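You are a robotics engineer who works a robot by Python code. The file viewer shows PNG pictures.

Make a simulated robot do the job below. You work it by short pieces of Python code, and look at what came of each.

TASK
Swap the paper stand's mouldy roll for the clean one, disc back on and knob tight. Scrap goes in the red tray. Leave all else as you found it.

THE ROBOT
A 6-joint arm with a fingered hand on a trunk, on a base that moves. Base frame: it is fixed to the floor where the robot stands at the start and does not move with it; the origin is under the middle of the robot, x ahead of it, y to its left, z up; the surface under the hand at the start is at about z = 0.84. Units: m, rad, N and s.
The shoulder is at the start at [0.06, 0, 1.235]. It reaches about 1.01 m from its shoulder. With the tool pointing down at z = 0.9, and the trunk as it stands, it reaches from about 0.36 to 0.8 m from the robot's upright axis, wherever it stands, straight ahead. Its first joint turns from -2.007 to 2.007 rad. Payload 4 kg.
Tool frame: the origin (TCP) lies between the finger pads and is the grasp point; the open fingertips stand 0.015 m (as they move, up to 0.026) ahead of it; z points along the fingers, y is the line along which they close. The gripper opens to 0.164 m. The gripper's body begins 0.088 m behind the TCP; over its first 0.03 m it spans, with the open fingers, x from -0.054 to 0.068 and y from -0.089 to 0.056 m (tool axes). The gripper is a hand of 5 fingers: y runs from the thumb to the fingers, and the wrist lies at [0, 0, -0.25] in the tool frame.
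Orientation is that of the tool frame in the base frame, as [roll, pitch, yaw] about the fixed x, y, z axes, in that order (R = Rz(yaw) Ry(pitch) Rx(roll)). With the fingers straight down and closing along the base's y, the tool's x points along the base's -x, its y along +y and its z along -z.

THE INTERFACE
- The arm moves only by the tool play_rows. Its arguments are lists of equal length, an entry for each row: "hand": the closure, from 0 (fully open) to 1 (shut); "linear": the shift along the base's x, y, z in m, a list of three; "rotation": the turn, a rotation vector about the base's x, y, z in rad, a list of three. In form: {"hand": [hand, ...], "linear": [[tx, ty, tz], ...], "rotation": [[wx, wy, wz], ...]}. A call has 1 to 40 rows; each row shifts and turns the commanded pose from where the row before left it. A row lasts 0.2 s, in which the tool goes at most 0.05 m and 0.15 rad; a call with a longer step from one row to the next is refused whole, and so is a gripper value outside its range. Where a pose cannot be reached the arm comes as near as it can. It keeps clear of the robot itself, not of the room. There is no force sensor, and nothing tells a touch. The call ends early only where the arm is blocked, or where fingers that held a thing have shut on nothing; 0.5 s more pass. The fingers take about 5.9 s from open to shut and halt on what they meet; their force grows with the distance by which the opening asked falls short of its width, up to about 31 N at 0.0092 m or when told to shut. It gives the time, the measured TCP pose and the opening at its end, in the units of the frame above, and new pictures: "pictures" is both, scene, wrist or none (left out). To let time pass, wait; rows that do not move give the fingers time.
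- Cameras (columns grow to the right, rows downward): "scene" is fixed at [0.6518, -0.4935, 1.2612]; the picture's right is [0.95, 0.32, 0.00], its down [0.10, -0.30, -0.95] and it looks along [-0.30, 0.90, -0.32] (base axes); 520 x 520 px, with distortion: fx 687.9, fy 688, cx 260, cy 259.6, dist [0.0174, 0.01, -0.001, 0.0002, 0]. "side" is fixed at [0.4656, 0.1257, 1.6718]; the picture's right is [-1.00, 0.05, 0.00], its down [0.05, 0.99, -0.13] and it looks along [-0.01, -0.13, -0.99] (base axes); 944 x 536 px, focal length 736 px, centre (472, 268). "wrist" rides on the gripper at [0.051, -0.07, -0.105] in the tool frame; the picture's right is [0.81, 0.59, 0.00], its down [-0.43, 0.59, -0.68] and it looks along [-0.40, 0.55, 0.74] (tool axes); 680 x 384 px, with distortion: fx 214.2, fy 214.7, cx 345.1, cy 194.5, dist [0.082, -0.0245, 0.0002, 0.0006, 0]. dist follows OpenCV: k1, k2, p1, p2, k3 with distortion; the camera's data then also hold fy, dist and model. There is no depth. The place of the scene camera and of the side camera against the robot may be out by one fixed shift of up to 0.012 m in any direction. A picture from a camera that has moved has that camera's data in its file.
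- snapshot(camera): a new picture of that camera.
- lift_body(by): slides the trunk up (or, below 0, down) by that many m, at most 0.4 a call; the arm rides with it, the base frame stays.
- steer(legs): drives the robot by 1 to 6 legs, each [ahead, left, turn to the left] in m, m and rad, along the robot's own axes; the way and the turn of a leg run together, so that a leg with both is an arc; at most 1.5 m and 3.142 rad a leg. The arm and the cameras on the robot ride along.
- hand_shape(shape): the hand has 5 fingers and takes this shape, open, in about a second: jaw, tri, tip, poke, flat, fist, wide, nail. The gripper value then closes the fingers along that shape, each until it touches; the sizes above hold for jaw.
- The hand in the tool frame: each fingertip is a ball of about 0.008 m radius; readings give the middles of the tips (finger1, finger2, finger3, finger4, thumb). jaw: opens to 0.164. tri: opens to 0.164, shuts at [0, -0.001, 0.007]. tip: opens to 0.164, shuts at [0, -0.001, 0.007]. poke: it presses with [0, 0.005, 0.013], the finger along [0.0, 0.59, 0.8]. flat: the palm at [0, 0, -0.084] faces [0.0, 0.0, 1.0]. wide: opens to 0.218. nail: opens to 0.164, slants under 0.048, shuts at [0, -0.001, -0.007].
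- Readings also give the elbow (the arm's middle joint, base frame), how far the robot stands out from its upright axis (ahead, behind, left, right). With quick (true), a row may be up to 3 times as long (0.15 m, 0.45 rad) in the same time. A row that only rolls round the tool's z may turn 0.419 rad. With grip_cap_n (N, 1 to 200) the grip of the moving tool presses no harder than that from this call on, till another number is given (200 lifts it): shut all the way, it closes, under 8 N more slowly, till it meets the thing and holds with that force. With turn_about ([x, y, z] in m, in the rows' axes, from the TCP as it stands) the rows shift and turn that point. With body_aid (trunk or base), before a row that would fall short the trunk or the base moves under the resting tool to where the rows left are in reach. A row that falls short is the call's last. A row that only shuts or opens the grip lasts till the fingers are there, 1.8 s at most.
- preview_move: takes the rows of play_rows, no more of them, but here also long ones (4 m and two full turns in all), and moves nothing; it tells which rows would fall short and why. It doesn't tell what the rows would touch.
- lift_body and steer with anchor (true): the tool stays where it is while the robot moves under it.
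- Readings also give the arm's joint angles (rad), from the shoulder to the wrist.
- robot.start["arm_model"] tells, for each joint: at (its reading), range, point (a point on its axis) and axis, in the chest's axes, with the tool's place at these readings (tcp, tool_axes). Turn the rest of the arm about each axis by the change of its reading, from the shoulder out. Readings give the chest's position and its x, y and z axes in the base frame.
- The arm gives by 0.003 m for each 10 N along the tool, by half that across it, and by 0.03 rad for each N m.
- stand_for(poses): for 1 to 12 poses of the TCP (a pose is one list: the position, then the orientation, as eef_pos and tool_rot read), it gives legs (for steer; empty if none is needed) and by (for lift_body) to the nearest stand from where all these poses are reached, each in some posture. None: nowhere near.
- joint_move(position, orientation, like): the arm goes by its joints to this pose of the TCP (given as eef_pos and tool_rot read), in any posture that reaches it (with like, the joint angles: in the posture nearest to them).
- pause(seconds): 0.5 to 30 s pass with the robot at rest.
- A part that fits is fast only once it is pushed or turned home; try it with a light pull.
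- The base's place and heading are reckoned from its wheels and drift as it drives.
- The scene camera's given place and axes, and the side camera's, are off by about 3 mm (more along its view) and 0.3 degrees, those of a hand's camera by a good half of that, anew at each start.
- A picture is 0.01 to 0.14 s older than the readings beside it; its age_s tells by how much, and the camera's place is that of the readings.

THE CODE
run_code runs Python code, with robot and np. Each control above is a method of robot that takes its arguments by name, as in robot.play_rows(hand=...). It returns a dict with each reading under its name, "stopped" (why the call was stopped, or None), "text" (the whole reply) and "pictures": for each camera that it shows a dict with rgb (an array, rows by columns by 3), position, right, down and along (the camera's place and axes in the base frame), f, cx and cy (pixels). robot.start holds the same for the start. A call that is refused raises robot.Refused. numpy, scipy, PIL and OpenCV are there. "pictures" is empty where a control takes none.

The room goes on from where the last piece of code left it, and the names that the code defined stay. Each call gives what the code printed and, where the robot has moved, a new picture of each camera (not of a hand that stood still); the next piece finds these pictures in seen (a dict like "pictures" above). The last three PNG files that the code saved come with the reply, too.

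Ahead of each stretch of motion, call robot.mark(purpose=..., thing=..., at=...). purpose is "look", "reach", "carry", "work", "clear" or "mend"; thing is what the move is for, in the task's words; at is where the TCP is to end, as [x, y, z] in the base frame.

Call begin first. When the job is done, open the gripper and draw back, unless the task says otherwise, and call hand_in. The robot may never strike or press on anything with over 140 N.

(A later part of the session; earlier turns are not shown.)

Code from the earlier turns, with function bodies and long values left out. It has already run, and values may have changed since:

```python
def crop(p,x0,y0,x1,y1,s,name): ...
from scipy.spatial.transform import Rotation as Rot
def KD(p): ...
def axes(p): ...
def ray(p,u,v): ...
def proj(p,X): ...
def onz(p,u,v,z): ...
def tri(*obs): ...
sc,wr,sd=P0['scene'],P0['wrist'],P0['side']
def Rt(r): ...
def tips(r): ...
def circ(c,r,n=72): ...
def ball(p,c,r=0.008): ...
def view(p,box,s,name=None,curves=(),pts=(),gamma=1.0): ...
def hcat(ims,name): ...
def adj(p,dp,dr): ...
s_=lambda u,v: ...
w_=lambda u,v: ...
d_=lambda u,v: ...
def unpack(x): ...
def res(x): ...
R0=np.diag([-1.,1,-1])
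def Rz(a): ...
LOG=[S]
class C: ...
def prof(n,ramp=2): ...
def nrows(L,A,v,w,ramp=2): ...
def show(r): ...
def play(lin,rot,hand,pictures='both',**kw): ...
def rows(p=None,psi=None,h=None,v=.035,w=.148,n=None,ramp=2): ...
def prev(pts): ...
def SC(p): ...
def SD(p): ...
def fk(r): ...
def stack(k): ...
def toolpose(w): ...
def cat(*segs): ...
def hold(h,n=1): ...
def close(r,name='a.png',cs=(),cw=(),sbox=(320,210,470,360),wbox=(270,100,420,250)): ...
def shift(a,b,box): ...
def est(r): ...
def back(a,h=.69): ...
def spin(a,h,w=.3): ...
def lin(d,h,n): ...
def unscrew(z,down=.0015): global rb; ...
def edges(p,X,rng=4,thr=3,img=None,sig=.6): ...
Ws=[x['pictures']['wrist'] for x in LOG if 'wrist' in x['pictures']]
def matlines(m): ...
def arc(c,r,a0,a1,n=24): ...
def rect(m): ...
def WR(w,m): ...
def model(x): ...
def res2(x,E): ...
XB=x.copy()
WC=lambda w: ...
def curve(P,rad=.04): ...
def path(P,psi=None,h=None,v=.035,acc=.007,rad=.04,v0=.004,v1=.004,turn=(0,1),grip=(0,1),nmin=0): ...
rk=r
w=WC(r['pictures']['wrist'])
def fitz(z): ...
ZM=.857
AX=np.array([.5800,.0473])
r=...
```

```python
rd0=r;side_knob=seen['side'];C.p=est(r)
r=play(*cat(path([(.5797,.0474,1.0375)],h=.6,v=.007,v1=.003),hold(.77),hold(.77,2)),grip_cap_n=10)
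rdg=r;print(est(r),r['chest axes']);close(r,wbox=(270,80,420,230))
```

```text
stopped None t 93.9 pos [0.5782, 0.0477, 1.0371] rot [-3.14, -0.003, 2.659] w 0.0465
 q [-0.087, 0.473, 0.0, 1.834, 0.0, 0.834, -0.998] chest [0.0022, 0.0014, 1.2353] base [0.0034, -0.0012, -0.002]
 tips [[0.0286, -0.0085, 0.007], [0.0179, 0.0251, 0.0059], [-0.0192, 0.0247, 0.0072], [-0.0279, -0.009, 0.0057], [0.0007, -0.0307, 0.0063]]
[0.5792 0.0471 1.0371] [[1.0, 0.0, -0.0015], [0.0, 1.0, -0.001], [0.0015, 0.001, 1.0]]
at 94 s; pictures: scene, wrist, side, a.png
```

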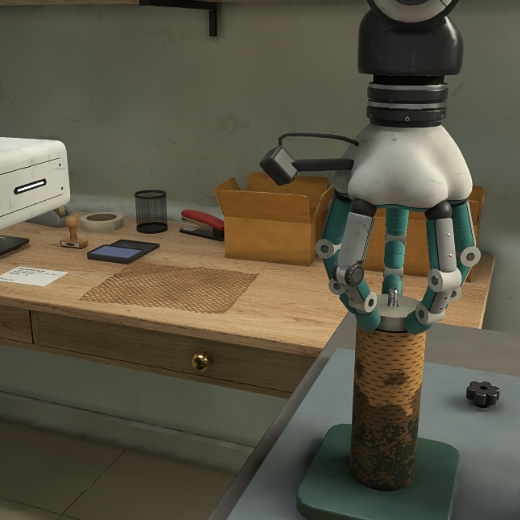

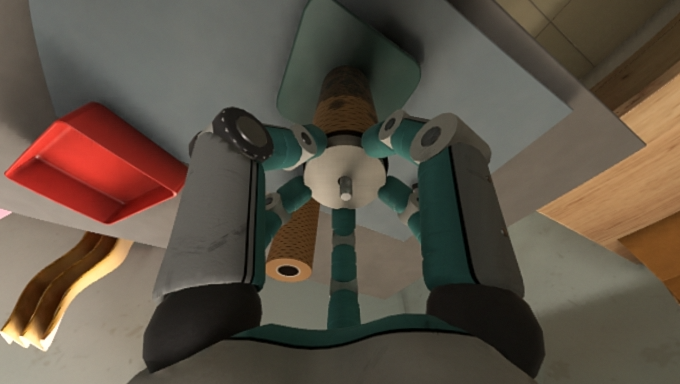

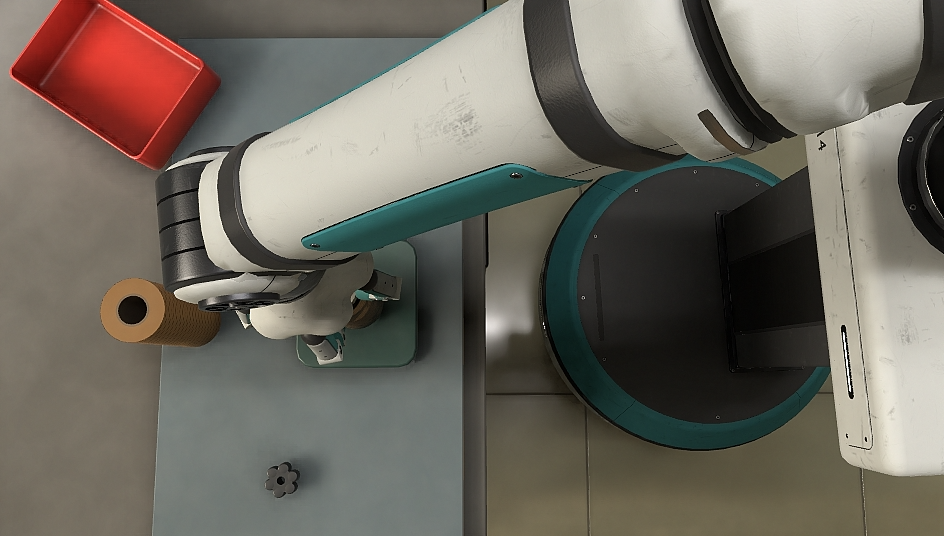

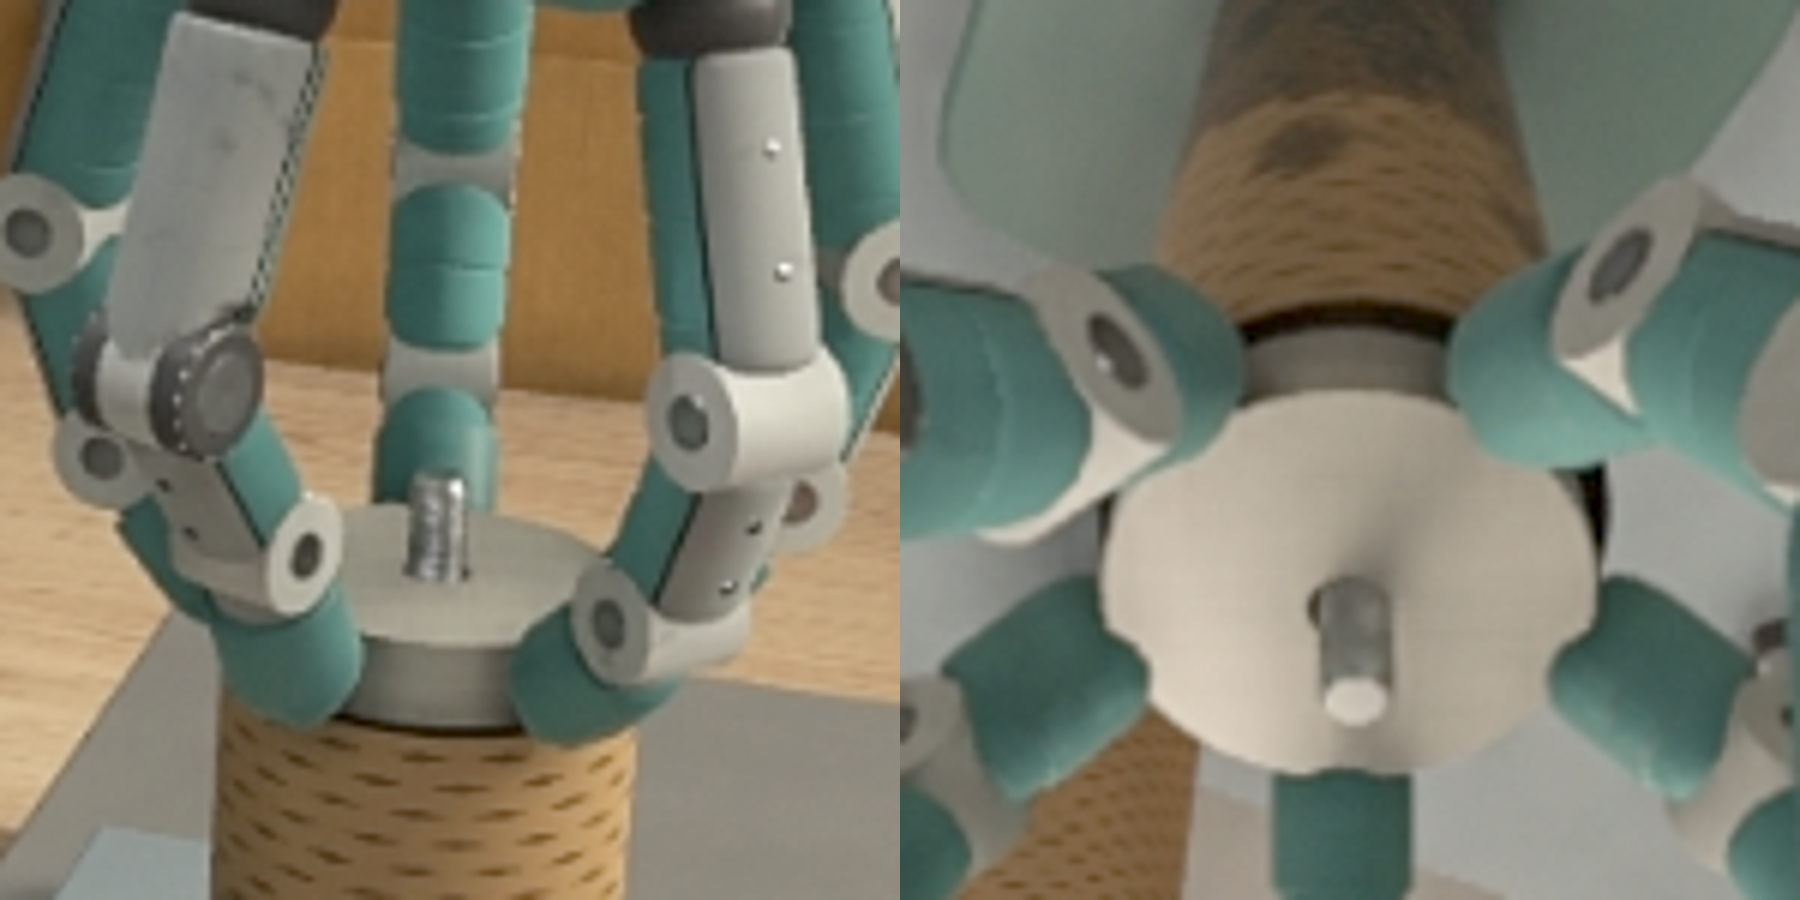

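```python
DP=np.array([.555,.22])
robot.mark(purpose='carry',thing='disc',at=[*DP,.871])
r=play(*cat(lin([0,.0004,.002],C.h,1),path([C.p+[0,0,.04]],v=.008,acc=.003,v0=.003)))
rdl=r;print(est(r),r['chest axes']);close(r,wbox=(270,80,420,230))
```

```text
stopped None t 95.8 pos [0.5806, 0.0463, 1.0788] rot [-3.14, -0.003, 2.659] w 0.0465
 q [-0.087, 0.407, 0.0, 1.813, 0.0, 0.923, -0.998] chest [0.0021, 0.0013, 1.2353] base [0.0034, -0.0012, -0.002]
 tips [[0.0299, -0.0094, 0.0075], [0.0191, 0.0252, 0.0056], [-0.0183, 0.0249, 0.0058], [-0.0279, -0.009, 0.0057], [0.0007, -0.0307, 0.0063]]
[0.5804 0.0463 1.0789] [[1.0, 0.0, -0.0015], [0.0, 1.0, -0.001], [0.0015, 0.001, 1.0]]
at 96 s; pictures: scene, wrist, side, a.png
```

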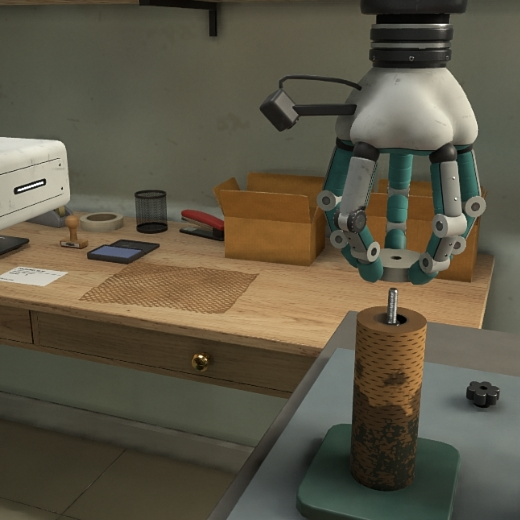

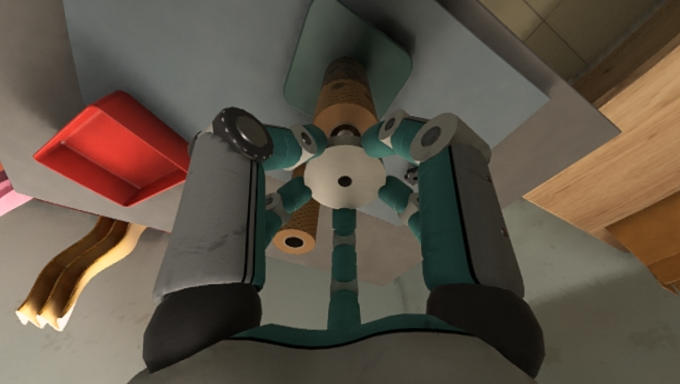

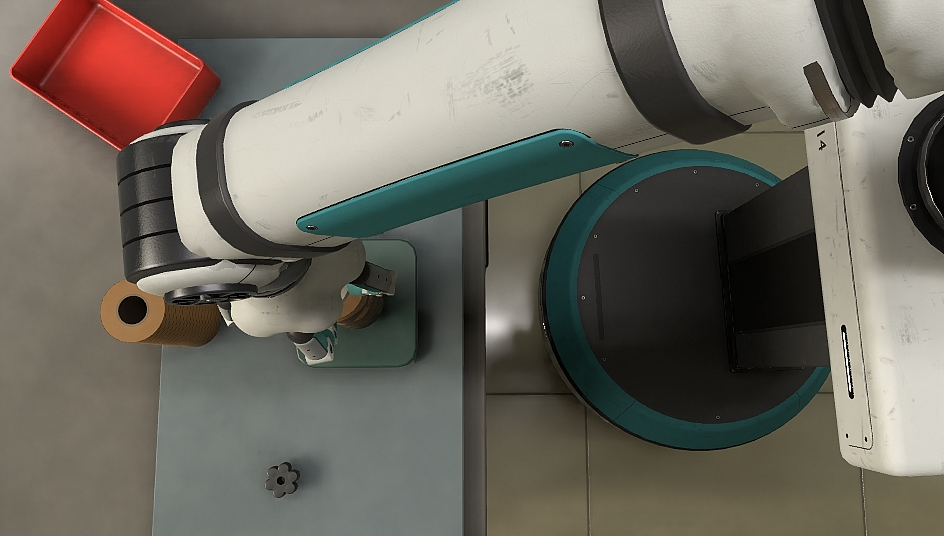

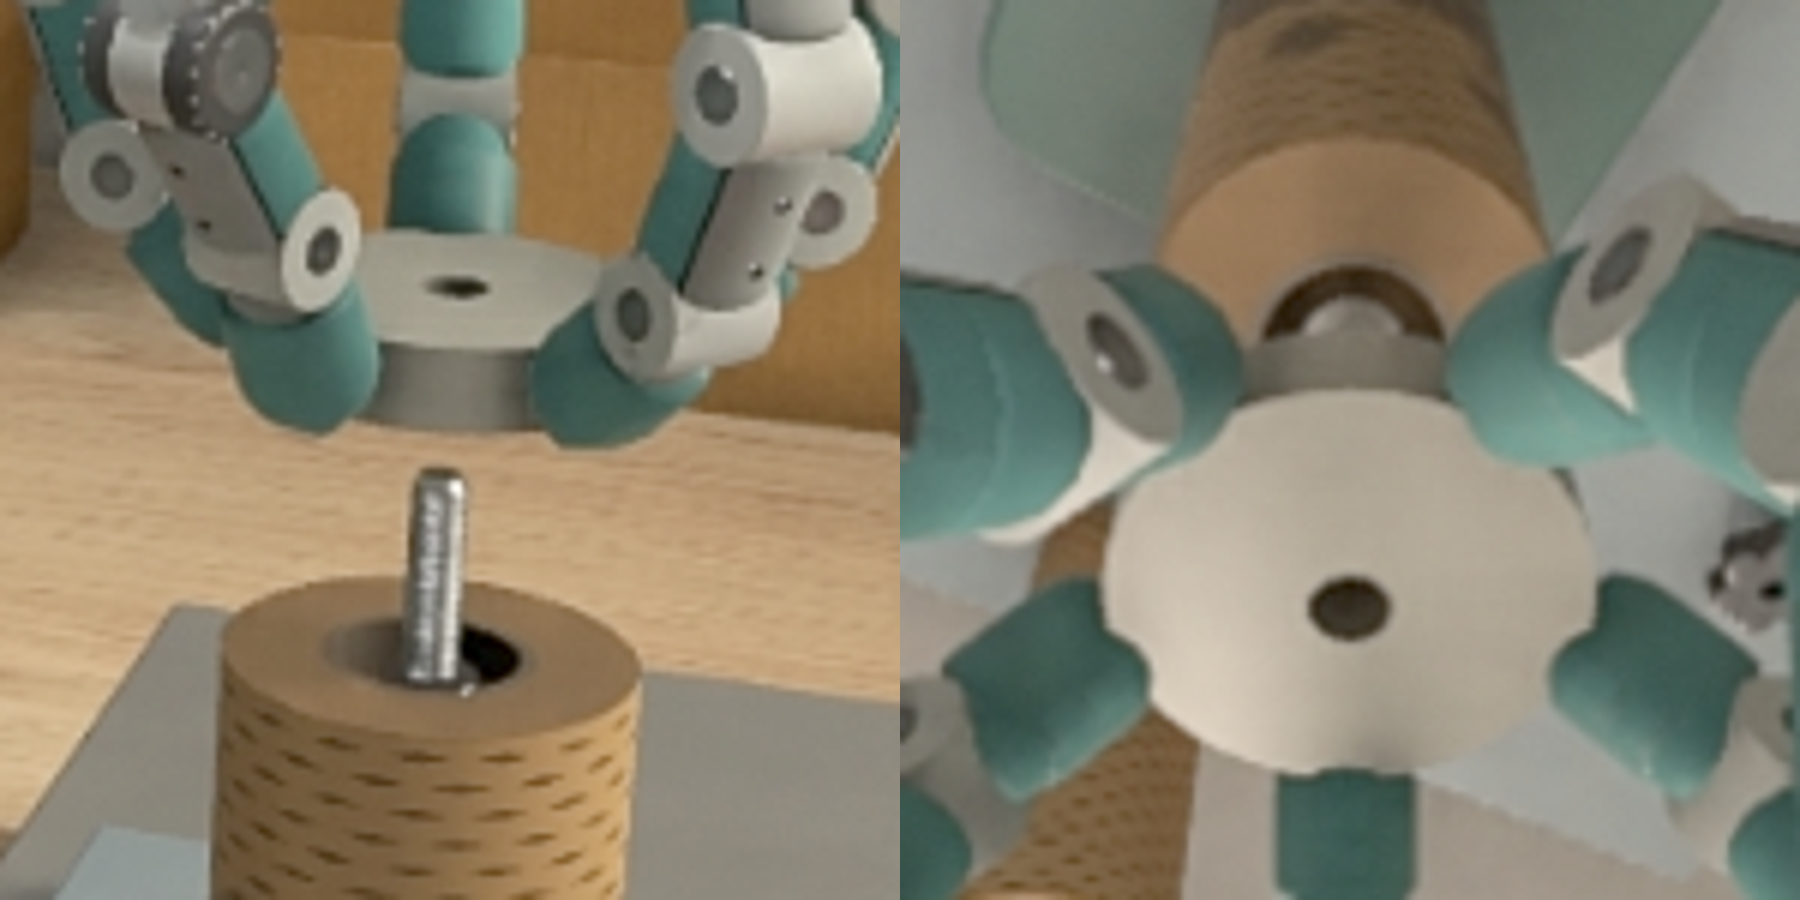

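```python
C.p=est(r)
r=play(*path([(*DP,1.075),(*DP,.871)],rad=.1,acc=.004,v1=.001))
rdset=r;print(est(r),r['chest axes'])
robot.mark(purpose='clear',thing='disc',at=list(C.p))
r=play(*hold(.6));rdrel=r;print(est(r),r['chest axes']);close(r,sbox=(300,320,450,470),wbox=(270,80,420,230))
```

```text
stopped None t 99.6 pos [0.5549, 0.2211, 0.8722] rot [-3.14, -0.003, 2.659] w 0.0467
 q [-0.419, 0.838, 0.0, 1.731, 0.0, 0.572, -0.668] chest [0.0021, 0.0027, 1.2349] base [0.0034, -0.0012, -0.002]
 tips [[0.0299, -0.0094, 0.0075], [0.0191, 0.0252, 0.0056], [-0.0183, 0.0249, 0.0058], [-0.0279, -0.009, 0.0057], [0.0007, -0.0307, 0.0063]]
[0.555  0.221  0.8723] [[1.0, 0.0, -0.0018], [0.0, 1.0, -0.0018], [0.0018, 0.0018, 1.0]]
stopped None t 101.3 pos [0.5549, 0.221, 0.8726] rot [-3.14, -0.001, 2.659] w 0.0646
 q [-0.417, 0.838, 0.0, 1.731, 0.002, 0.571, -0.67] chest [0.002, 0.0027, 1.2349] base [0.0034, -0.0012, -0.002]
 tips [[0.0405, -0.0128, 0.0069], [0.0239, 0.0324, 0.0072], [-0.0246, 0.0336, 0.007], [-0.0386, -0.0121, 0.0066], [0.0003, -0.0399, 0.007]]
[0.555  0.2209 0.8727] [[1.0, 0.0, -0.0017], [0.0, 1.0, -0.0018], [0.0017, 0.0018, 1.0]]
at 101 s; pictures: scene, wrist, side, a.png
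```

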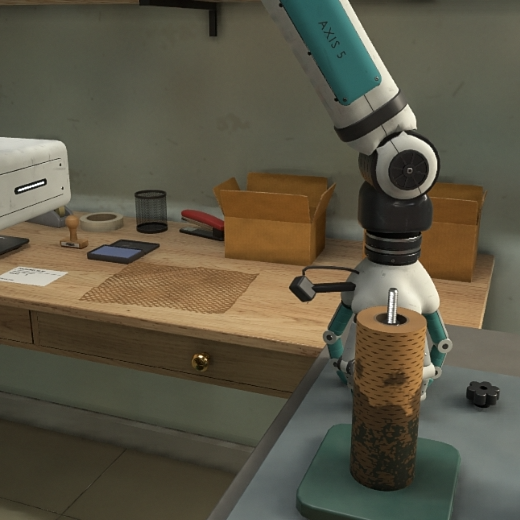

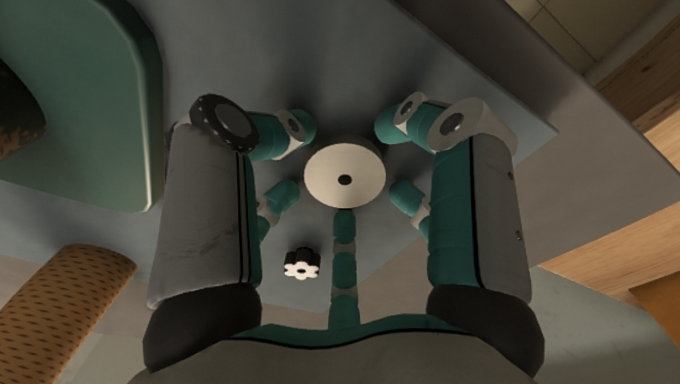

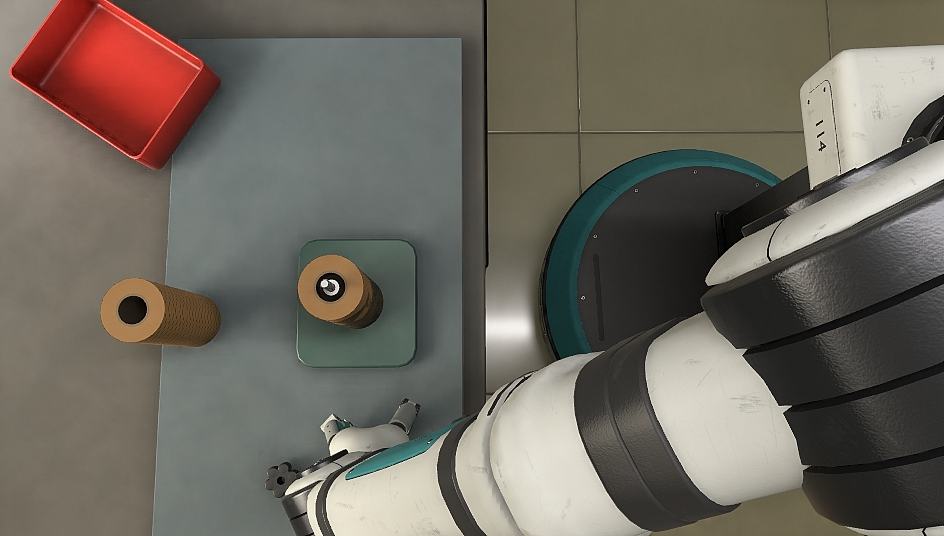

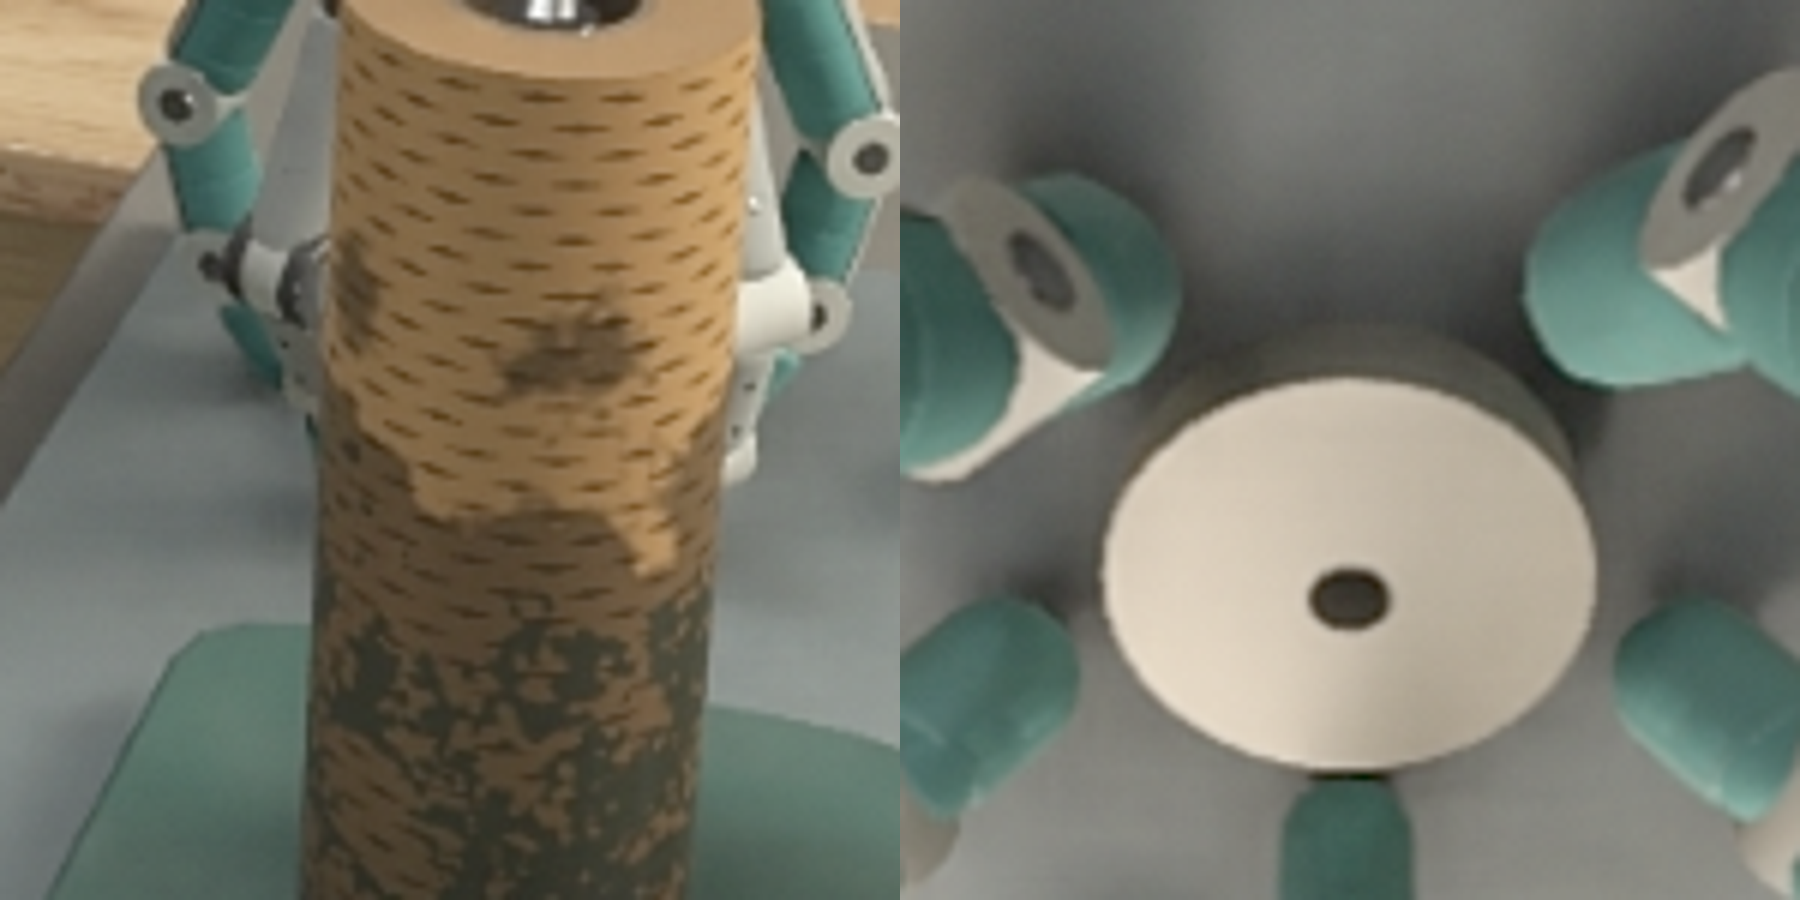

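```python
side_rod=seen['side'];scene_rod=seen['scene']
def trect(m,z,grow=0): return [l[4:-4] for l in rect([m[0],m[1],m[2]+grow,m[3]+grow,m[4],z])]
sdc=SD(side_rod);wa=WC(rd0['pictures']['wrist']);wb=WC(rdl['pictures']['wrist'])
for nm,a,b,c in(('far-left',(55/5,367/5),(113,216),(126,206)),('near-right',(1017/5,312/5),(69,115),(90,107)),('floor far-right',(497/5,25/5),(46,152),(61,143))):
    print(nm,tri((sdc,*a),(wa,*b),(wb,*c)))
for z in(.91,.92,.93): print(z,[onz(sdc,*q,z) for q in((42/5,370/5),(690/5,803/5),(1030/5,308/5))])
print('clean top',tri((sdc,80+211/4,220+360/4),(wa,289.7,260),(wb,294,242)))
view(sdc,(290,240,400,340),10,'b.png')
view(wa,(0,80,340,290),4,'a.png',[circ([.7601,.0558,1.0065],.0287),circ([.7601,.0558,.857],.0287)])
```

```text
far-left (array([ 0.9534, -0.2265,  0.8854]), [array([ 0.0001,  0.0002, -0.0001]), array([-0.0005, -0.0003, -0.0005]), array([0.0004, 0.0001, 0.0005])])
near-right (array([ 0.7307, -0.2157,  0.9132]), [array([-0.0003, -0.0002, -0.    ]), array([-0.0003,  0.0005, -0.0007]), array([ 0.0005, -0.0004,  0.0008])])
floor far-right (array([ 0.8723, -0.318 ,  0.8556]), [array([-0.0002, -0.0001, -0.    ]), array([ 0.0003,  0.0011, -0.0009]), array([-0.0001, -0.0011,  0.0009])])
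0.91 [array([ 0.9406, -0.2148,  0.91  ]), array([ 0.8008, -0.1119,  0.91  ]), array([ 0.7288, -0.2181,  0.91  ])]
0.92 [array([ 0.9343, -0.2103,  0.92  ]), array([ 0.7963, -0.1088,  0.92  ]), array([ 0.7252, -0.2136,  0.92  ])]
0.93 [array([ 0.9279, -0.2059,  0.93  ]), array([ 0.7918, -0.1058,  0.93  ]), array([ 0.7217, -0.2091,  0.93  ])]
clean top (array([0.7604, 0.0565, 1.006 ]), [array([ 0.0004, -0.0008,  0.0002]), array([0.    , 0.0012, 0.0004]), array([-0.0004, -0.0004, -0.0006])])
at 101 s; pictures: b.png, a.png
```

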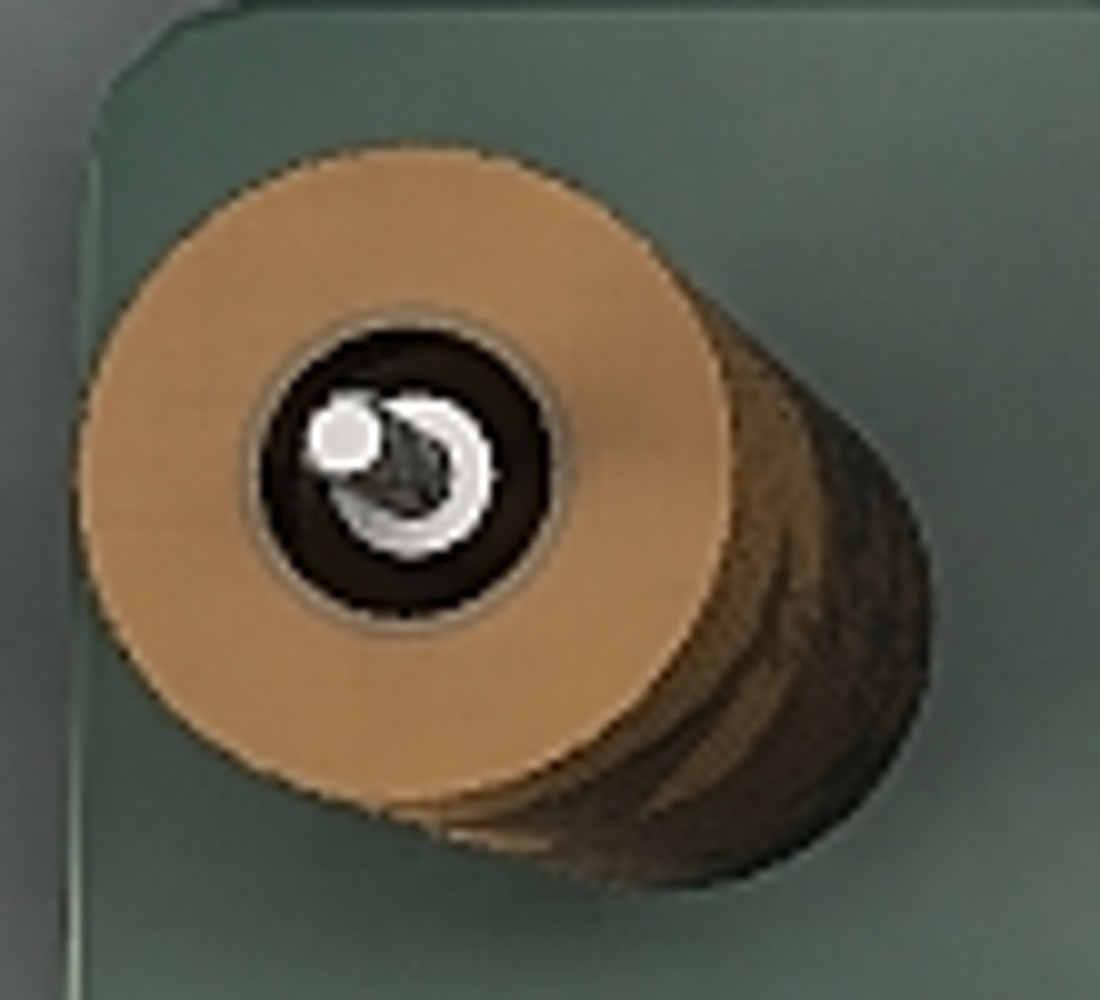

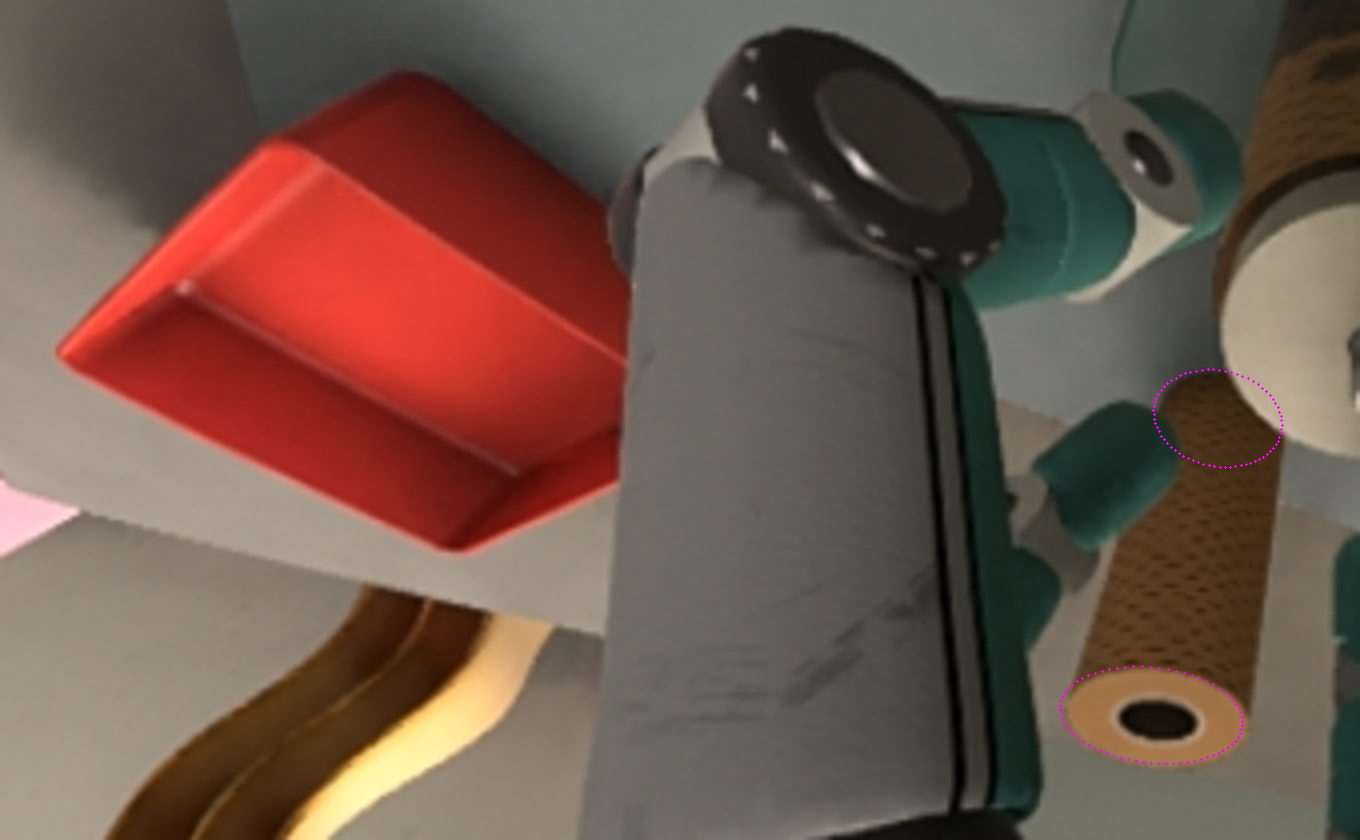

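```python
C.R=Rz(C.psi)@R0
def play(lin,rot,hand,pictures='both',**kw):
    r=robot.play_rows(hand=[float(h) for h in hand],linear=np.array(lin,float).tolist(),rotation=np.array(rot,float).tolist(),pictures=pictures,**kw)
    C.p=C.p+np.sum(lin,0);C.psi+=np.sum(rot,0)[2];C.h=float(hand[-1])
    for w in rot: C.R=Rot.from_rotvec(np.array(w)).as_matrix()@C.R
    LOG.append(r);show(r);return r
def withrot(seg,R,turn=(0,1)):
    L,W,H=seg;n=len(H);u=np.linspace(0,1,n+1);f=np.clip((u-turn[0])/(turn[1]-turn[0]),0,1);f=f*f*(3-2*f)
    return L,np.outer(np.diff(f),Rot.from_matrix(R@C.R.T).as_rotvec()),H
def tilt(deg,az,psi): a=np.radians(az);return Rot.from_rotvec(np.radians(deg)*np.array([np.sin(a),-np.cos(a),0])).as_matrix()@Rz(psi)@R0
def prevR(pts):
    lin=[];rot=[];p=C.p;R=C.R
    for q,Q in pts:
        lin.append(list(np.array(q)-p));rot.append(list(Rot.from_matrix(Q@R.T).as_rotvec()));p=np.array(q);R=Q
    r=robot.preview_move(hand=[C.h]*len(pts),linear=np.array(lin).tolist(),rotation=np.array(rot).tolist());print(r['text'].split('\n')[0])
C.p=est(r)
for deg,TP in((12,(.812,-.207)),(15,(.812,-.207)),(15,(.82,-.21)),(18,(.82,-.21))):
    Q=tilt(deg,-15,-.55);print(deg,TP,Q[:,2])
    prevR([((.555,.22,1.08),C.R),((*AX,1.1),Q),((*AX,1.0),Q),((*AX,1.2),Q),((.66,-.1,1.19),Q),((.75,-.18,1.11),Q),((*TP,1.085),Q),((*TP,.985),Q)])
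V=Rz(-.476)@R0
prevR([((.555,.22,1.08),C.R),((.76,.056,1.07),V),((.76,.056,.985),V),((.755,.056,1.08),V),((.68,.052,1.19),V),((.66,.05,1.205),V),((*AX,1.205),V)])
```

```text
12 (0.812, -0.207) [ 0.2008 -0.0538 -0.9781]
every row is in reach
15 (0.812, -0.207) [ 0.25   -0.067  -0.9659]
every row is in reach
15 (0.82, -0.21) [ 0.25   -0.067  -0.9659]
every row is in reach
18 (0.82, -0.21) [ 0.2985 -0.08   -0.9511]
every row is in reach
every row is in reach
at 101 s; pictures: scene, wrist, side
```

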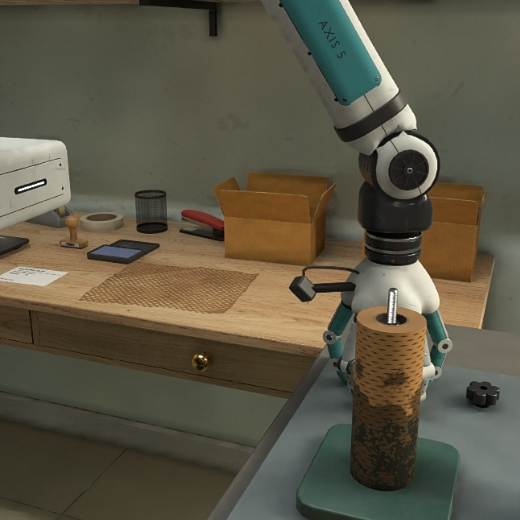

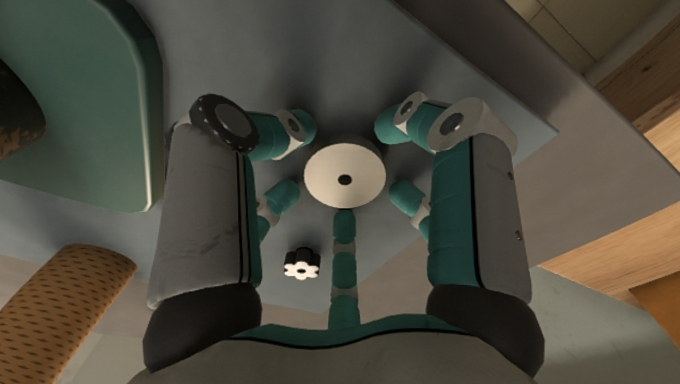

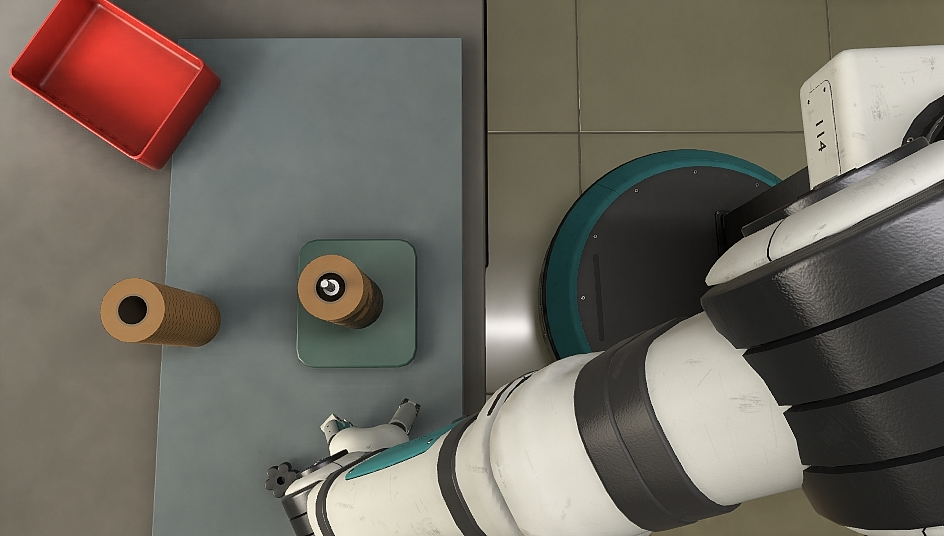

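```python
DP=np.array([.555,.2209]);Q=tilt(15,-15,-.55);G=np.array([*AX,1.001])-.006*Q[:,2]
robot.mark(purpose='reach',thing='mouldy roll',at=list(G))
seg=withrot(path([(C.p[0],C.p[1],1.08),(G[0],G[1],1.125),G],h=.45,rad=[.09,.034],acc=.004,grip=(.1,.55),v1=.003),Q,(.2,.75))
r=play(*cat(seg,hold(.74),hold(.74,2)),grip_cap_n=10)
print(est(r),G,r['chest axes']);close(r,sbox=(320,230,470,380),wbox=(270,100,420,250))
print('roll shift',shift(scene_rod,r['pictures']['scene'],(345,375,435,420)),shift(scene_rod,r['pictures']['scene'],(345,440,425,495)))
```

```text
stopped None t 107.4 pos [0.5782, 0.0469, 1.0035] rot [3.066, 0.243, 2.575] w 0.0565
 q [-0.136, 0.421, 0.0, 2.054, -0.23, 0.44, -0.681] chest [0.0018, 0.0013, 1.2346] base [0.0034, -0.0012, -0.002]
 tips [[0.0325, -0.0112, 0.0062], [0.0196, 0.0279, 0.0059], [-0.0214, 0.0284, 0.0054], [-0.0323, -0.0117, 0.0058], [0.0006, -0.034, 0.0063]]
[0.5784 0.0476 1.0042] [0.5785 0.0477 1.0068] [[1.0, 0.0, -0.0015], [0.0, 1.0, -0.0011], [0.0015, 0.0011, 1.0]]
roll shift (array([ 1.7297, -1.0215], dtype=float32), 0.83) (array([0.3134, 0.0475], dtype=float32), 0.865)
at 107 s; pictures: scene, wrist, side, a.png
```

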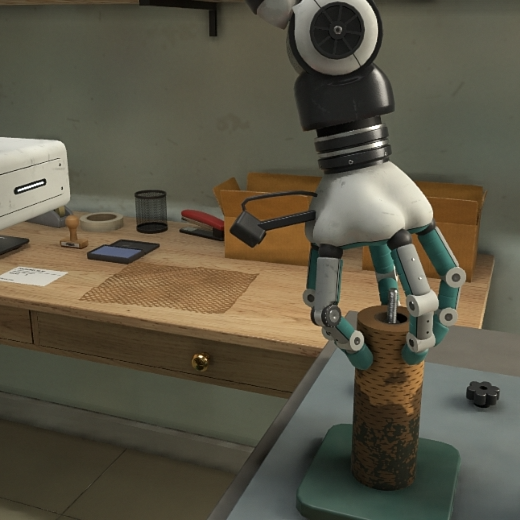

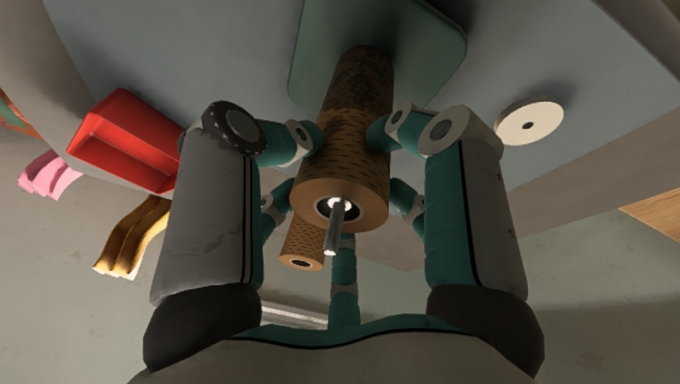

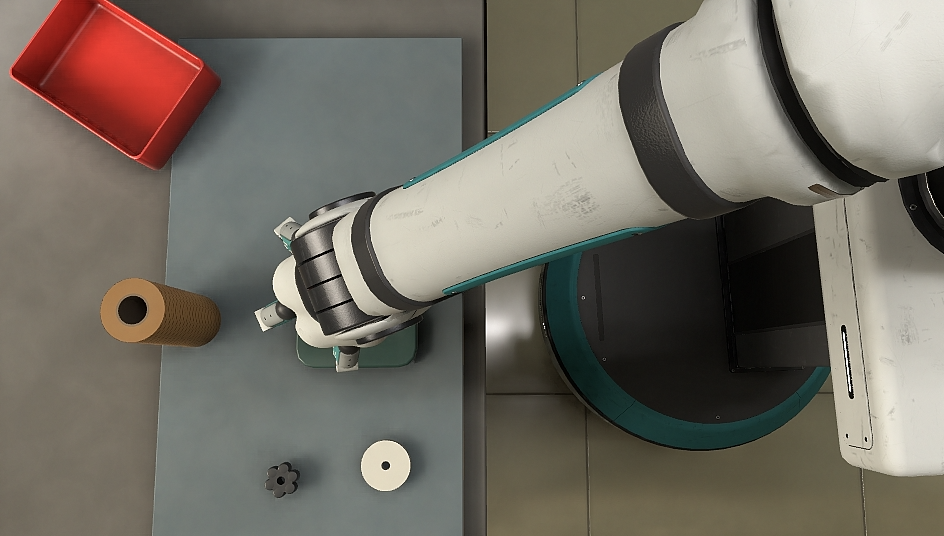

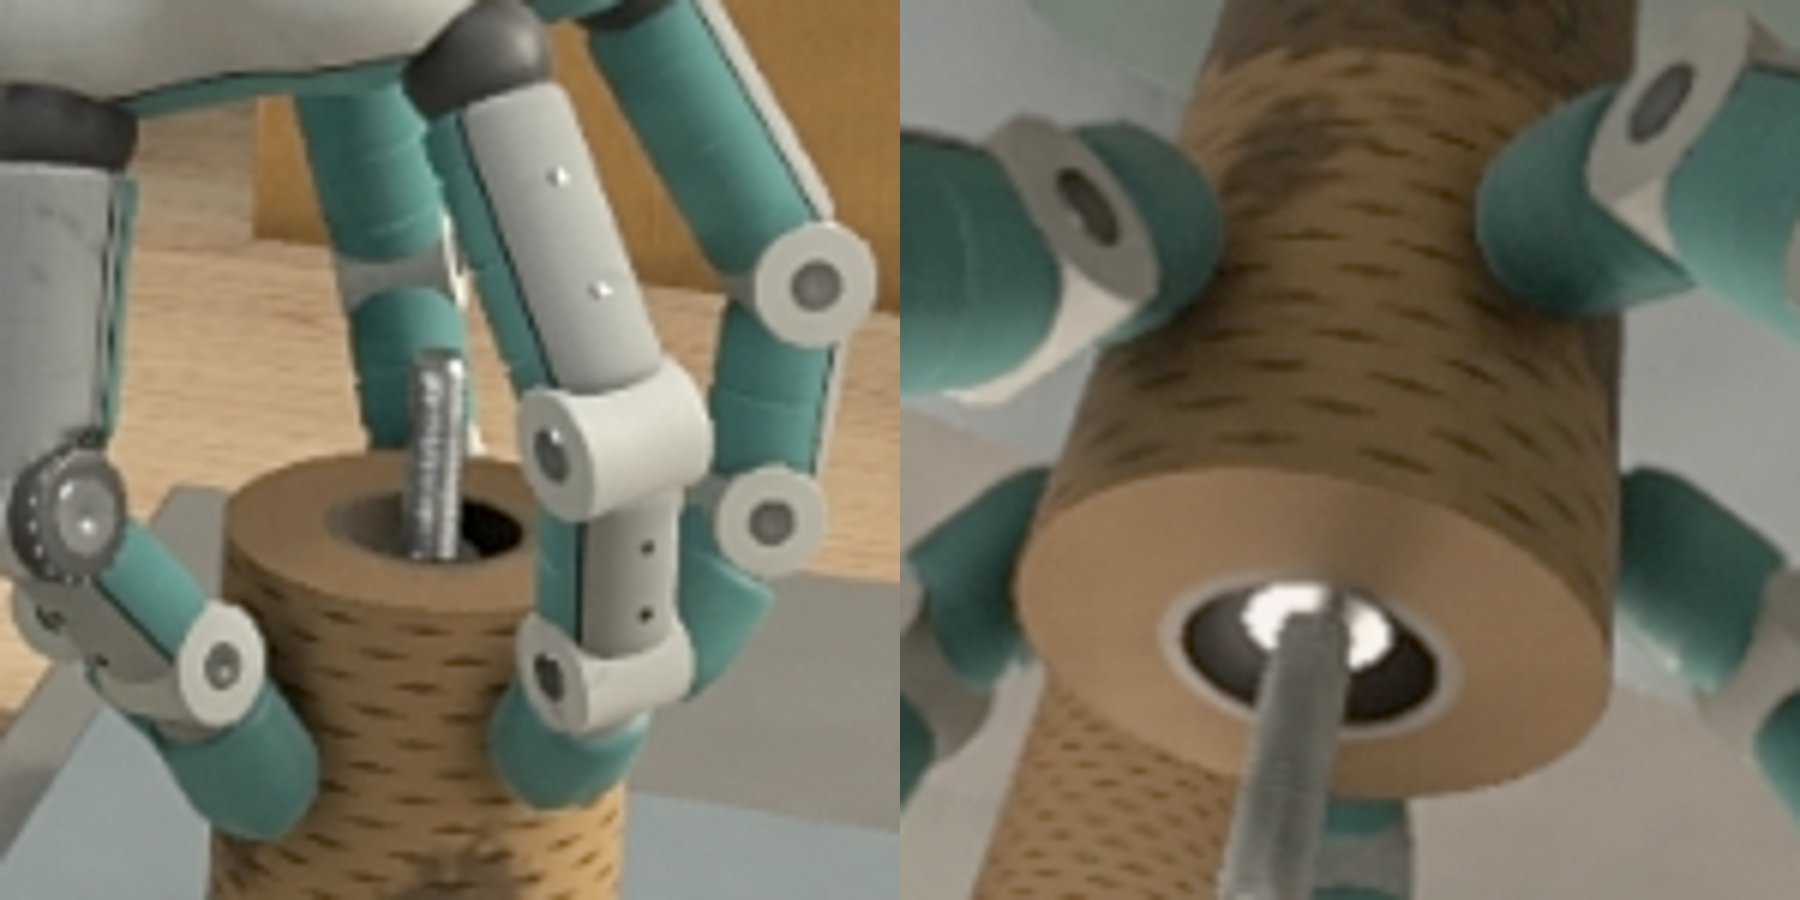

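```python
rmg=r;TP=np.array([.82,-.21]);C.p=est(r)
robot.mark(purpose='carry',thing='mouldy roll',at=[*TP,.99])
r=play(*path([C.p+[0,0,.195]],v=.022,acc=.003,v0=.003,v1=.006))
rml=r;print(est(r),r['chest axes'])
cs=[circ([*AX,1.069],.0287),circ([*AX,1.2185],.0287)]
view(SC(r['pictures']['scene']),(330,60,480,310),5,'a.png',cs)
hcat([view(x['pictures']['wrist'],(270,30,420,260),5,gamma=.7) for x in(rmg,r)],'b.png')
```

```text
stopped None t 110.5 pos [0.5778, 0.0471, 1.2005] rot [3.065, 0.245, 2.577] w 0.0565
 q [-0.136, 0.11, 0.0, 1.902, -0.126, 0.894, -0.812] chest [0.0013, 0.0013, 1.2346] base [0.0034, -0.0012, -0.002]
 tips [[0.0325, -0.0112, 0.0062], [0.0196, 0.0279, 0.0059], [-0.0214, 0.0284, 0.0054], [-0.0323, -0.0117, 0.0058], [0.0006, -0.034, 0.0063]]
[0.5778 0.0475 1.2009] [[1.0, 0.0, -0.0011], [0.0, 1.0, -0.001], [0.0011, 0.001, 1.0]]
at 111 s; pictures: scene, wrist, side, a.png, b.png
```

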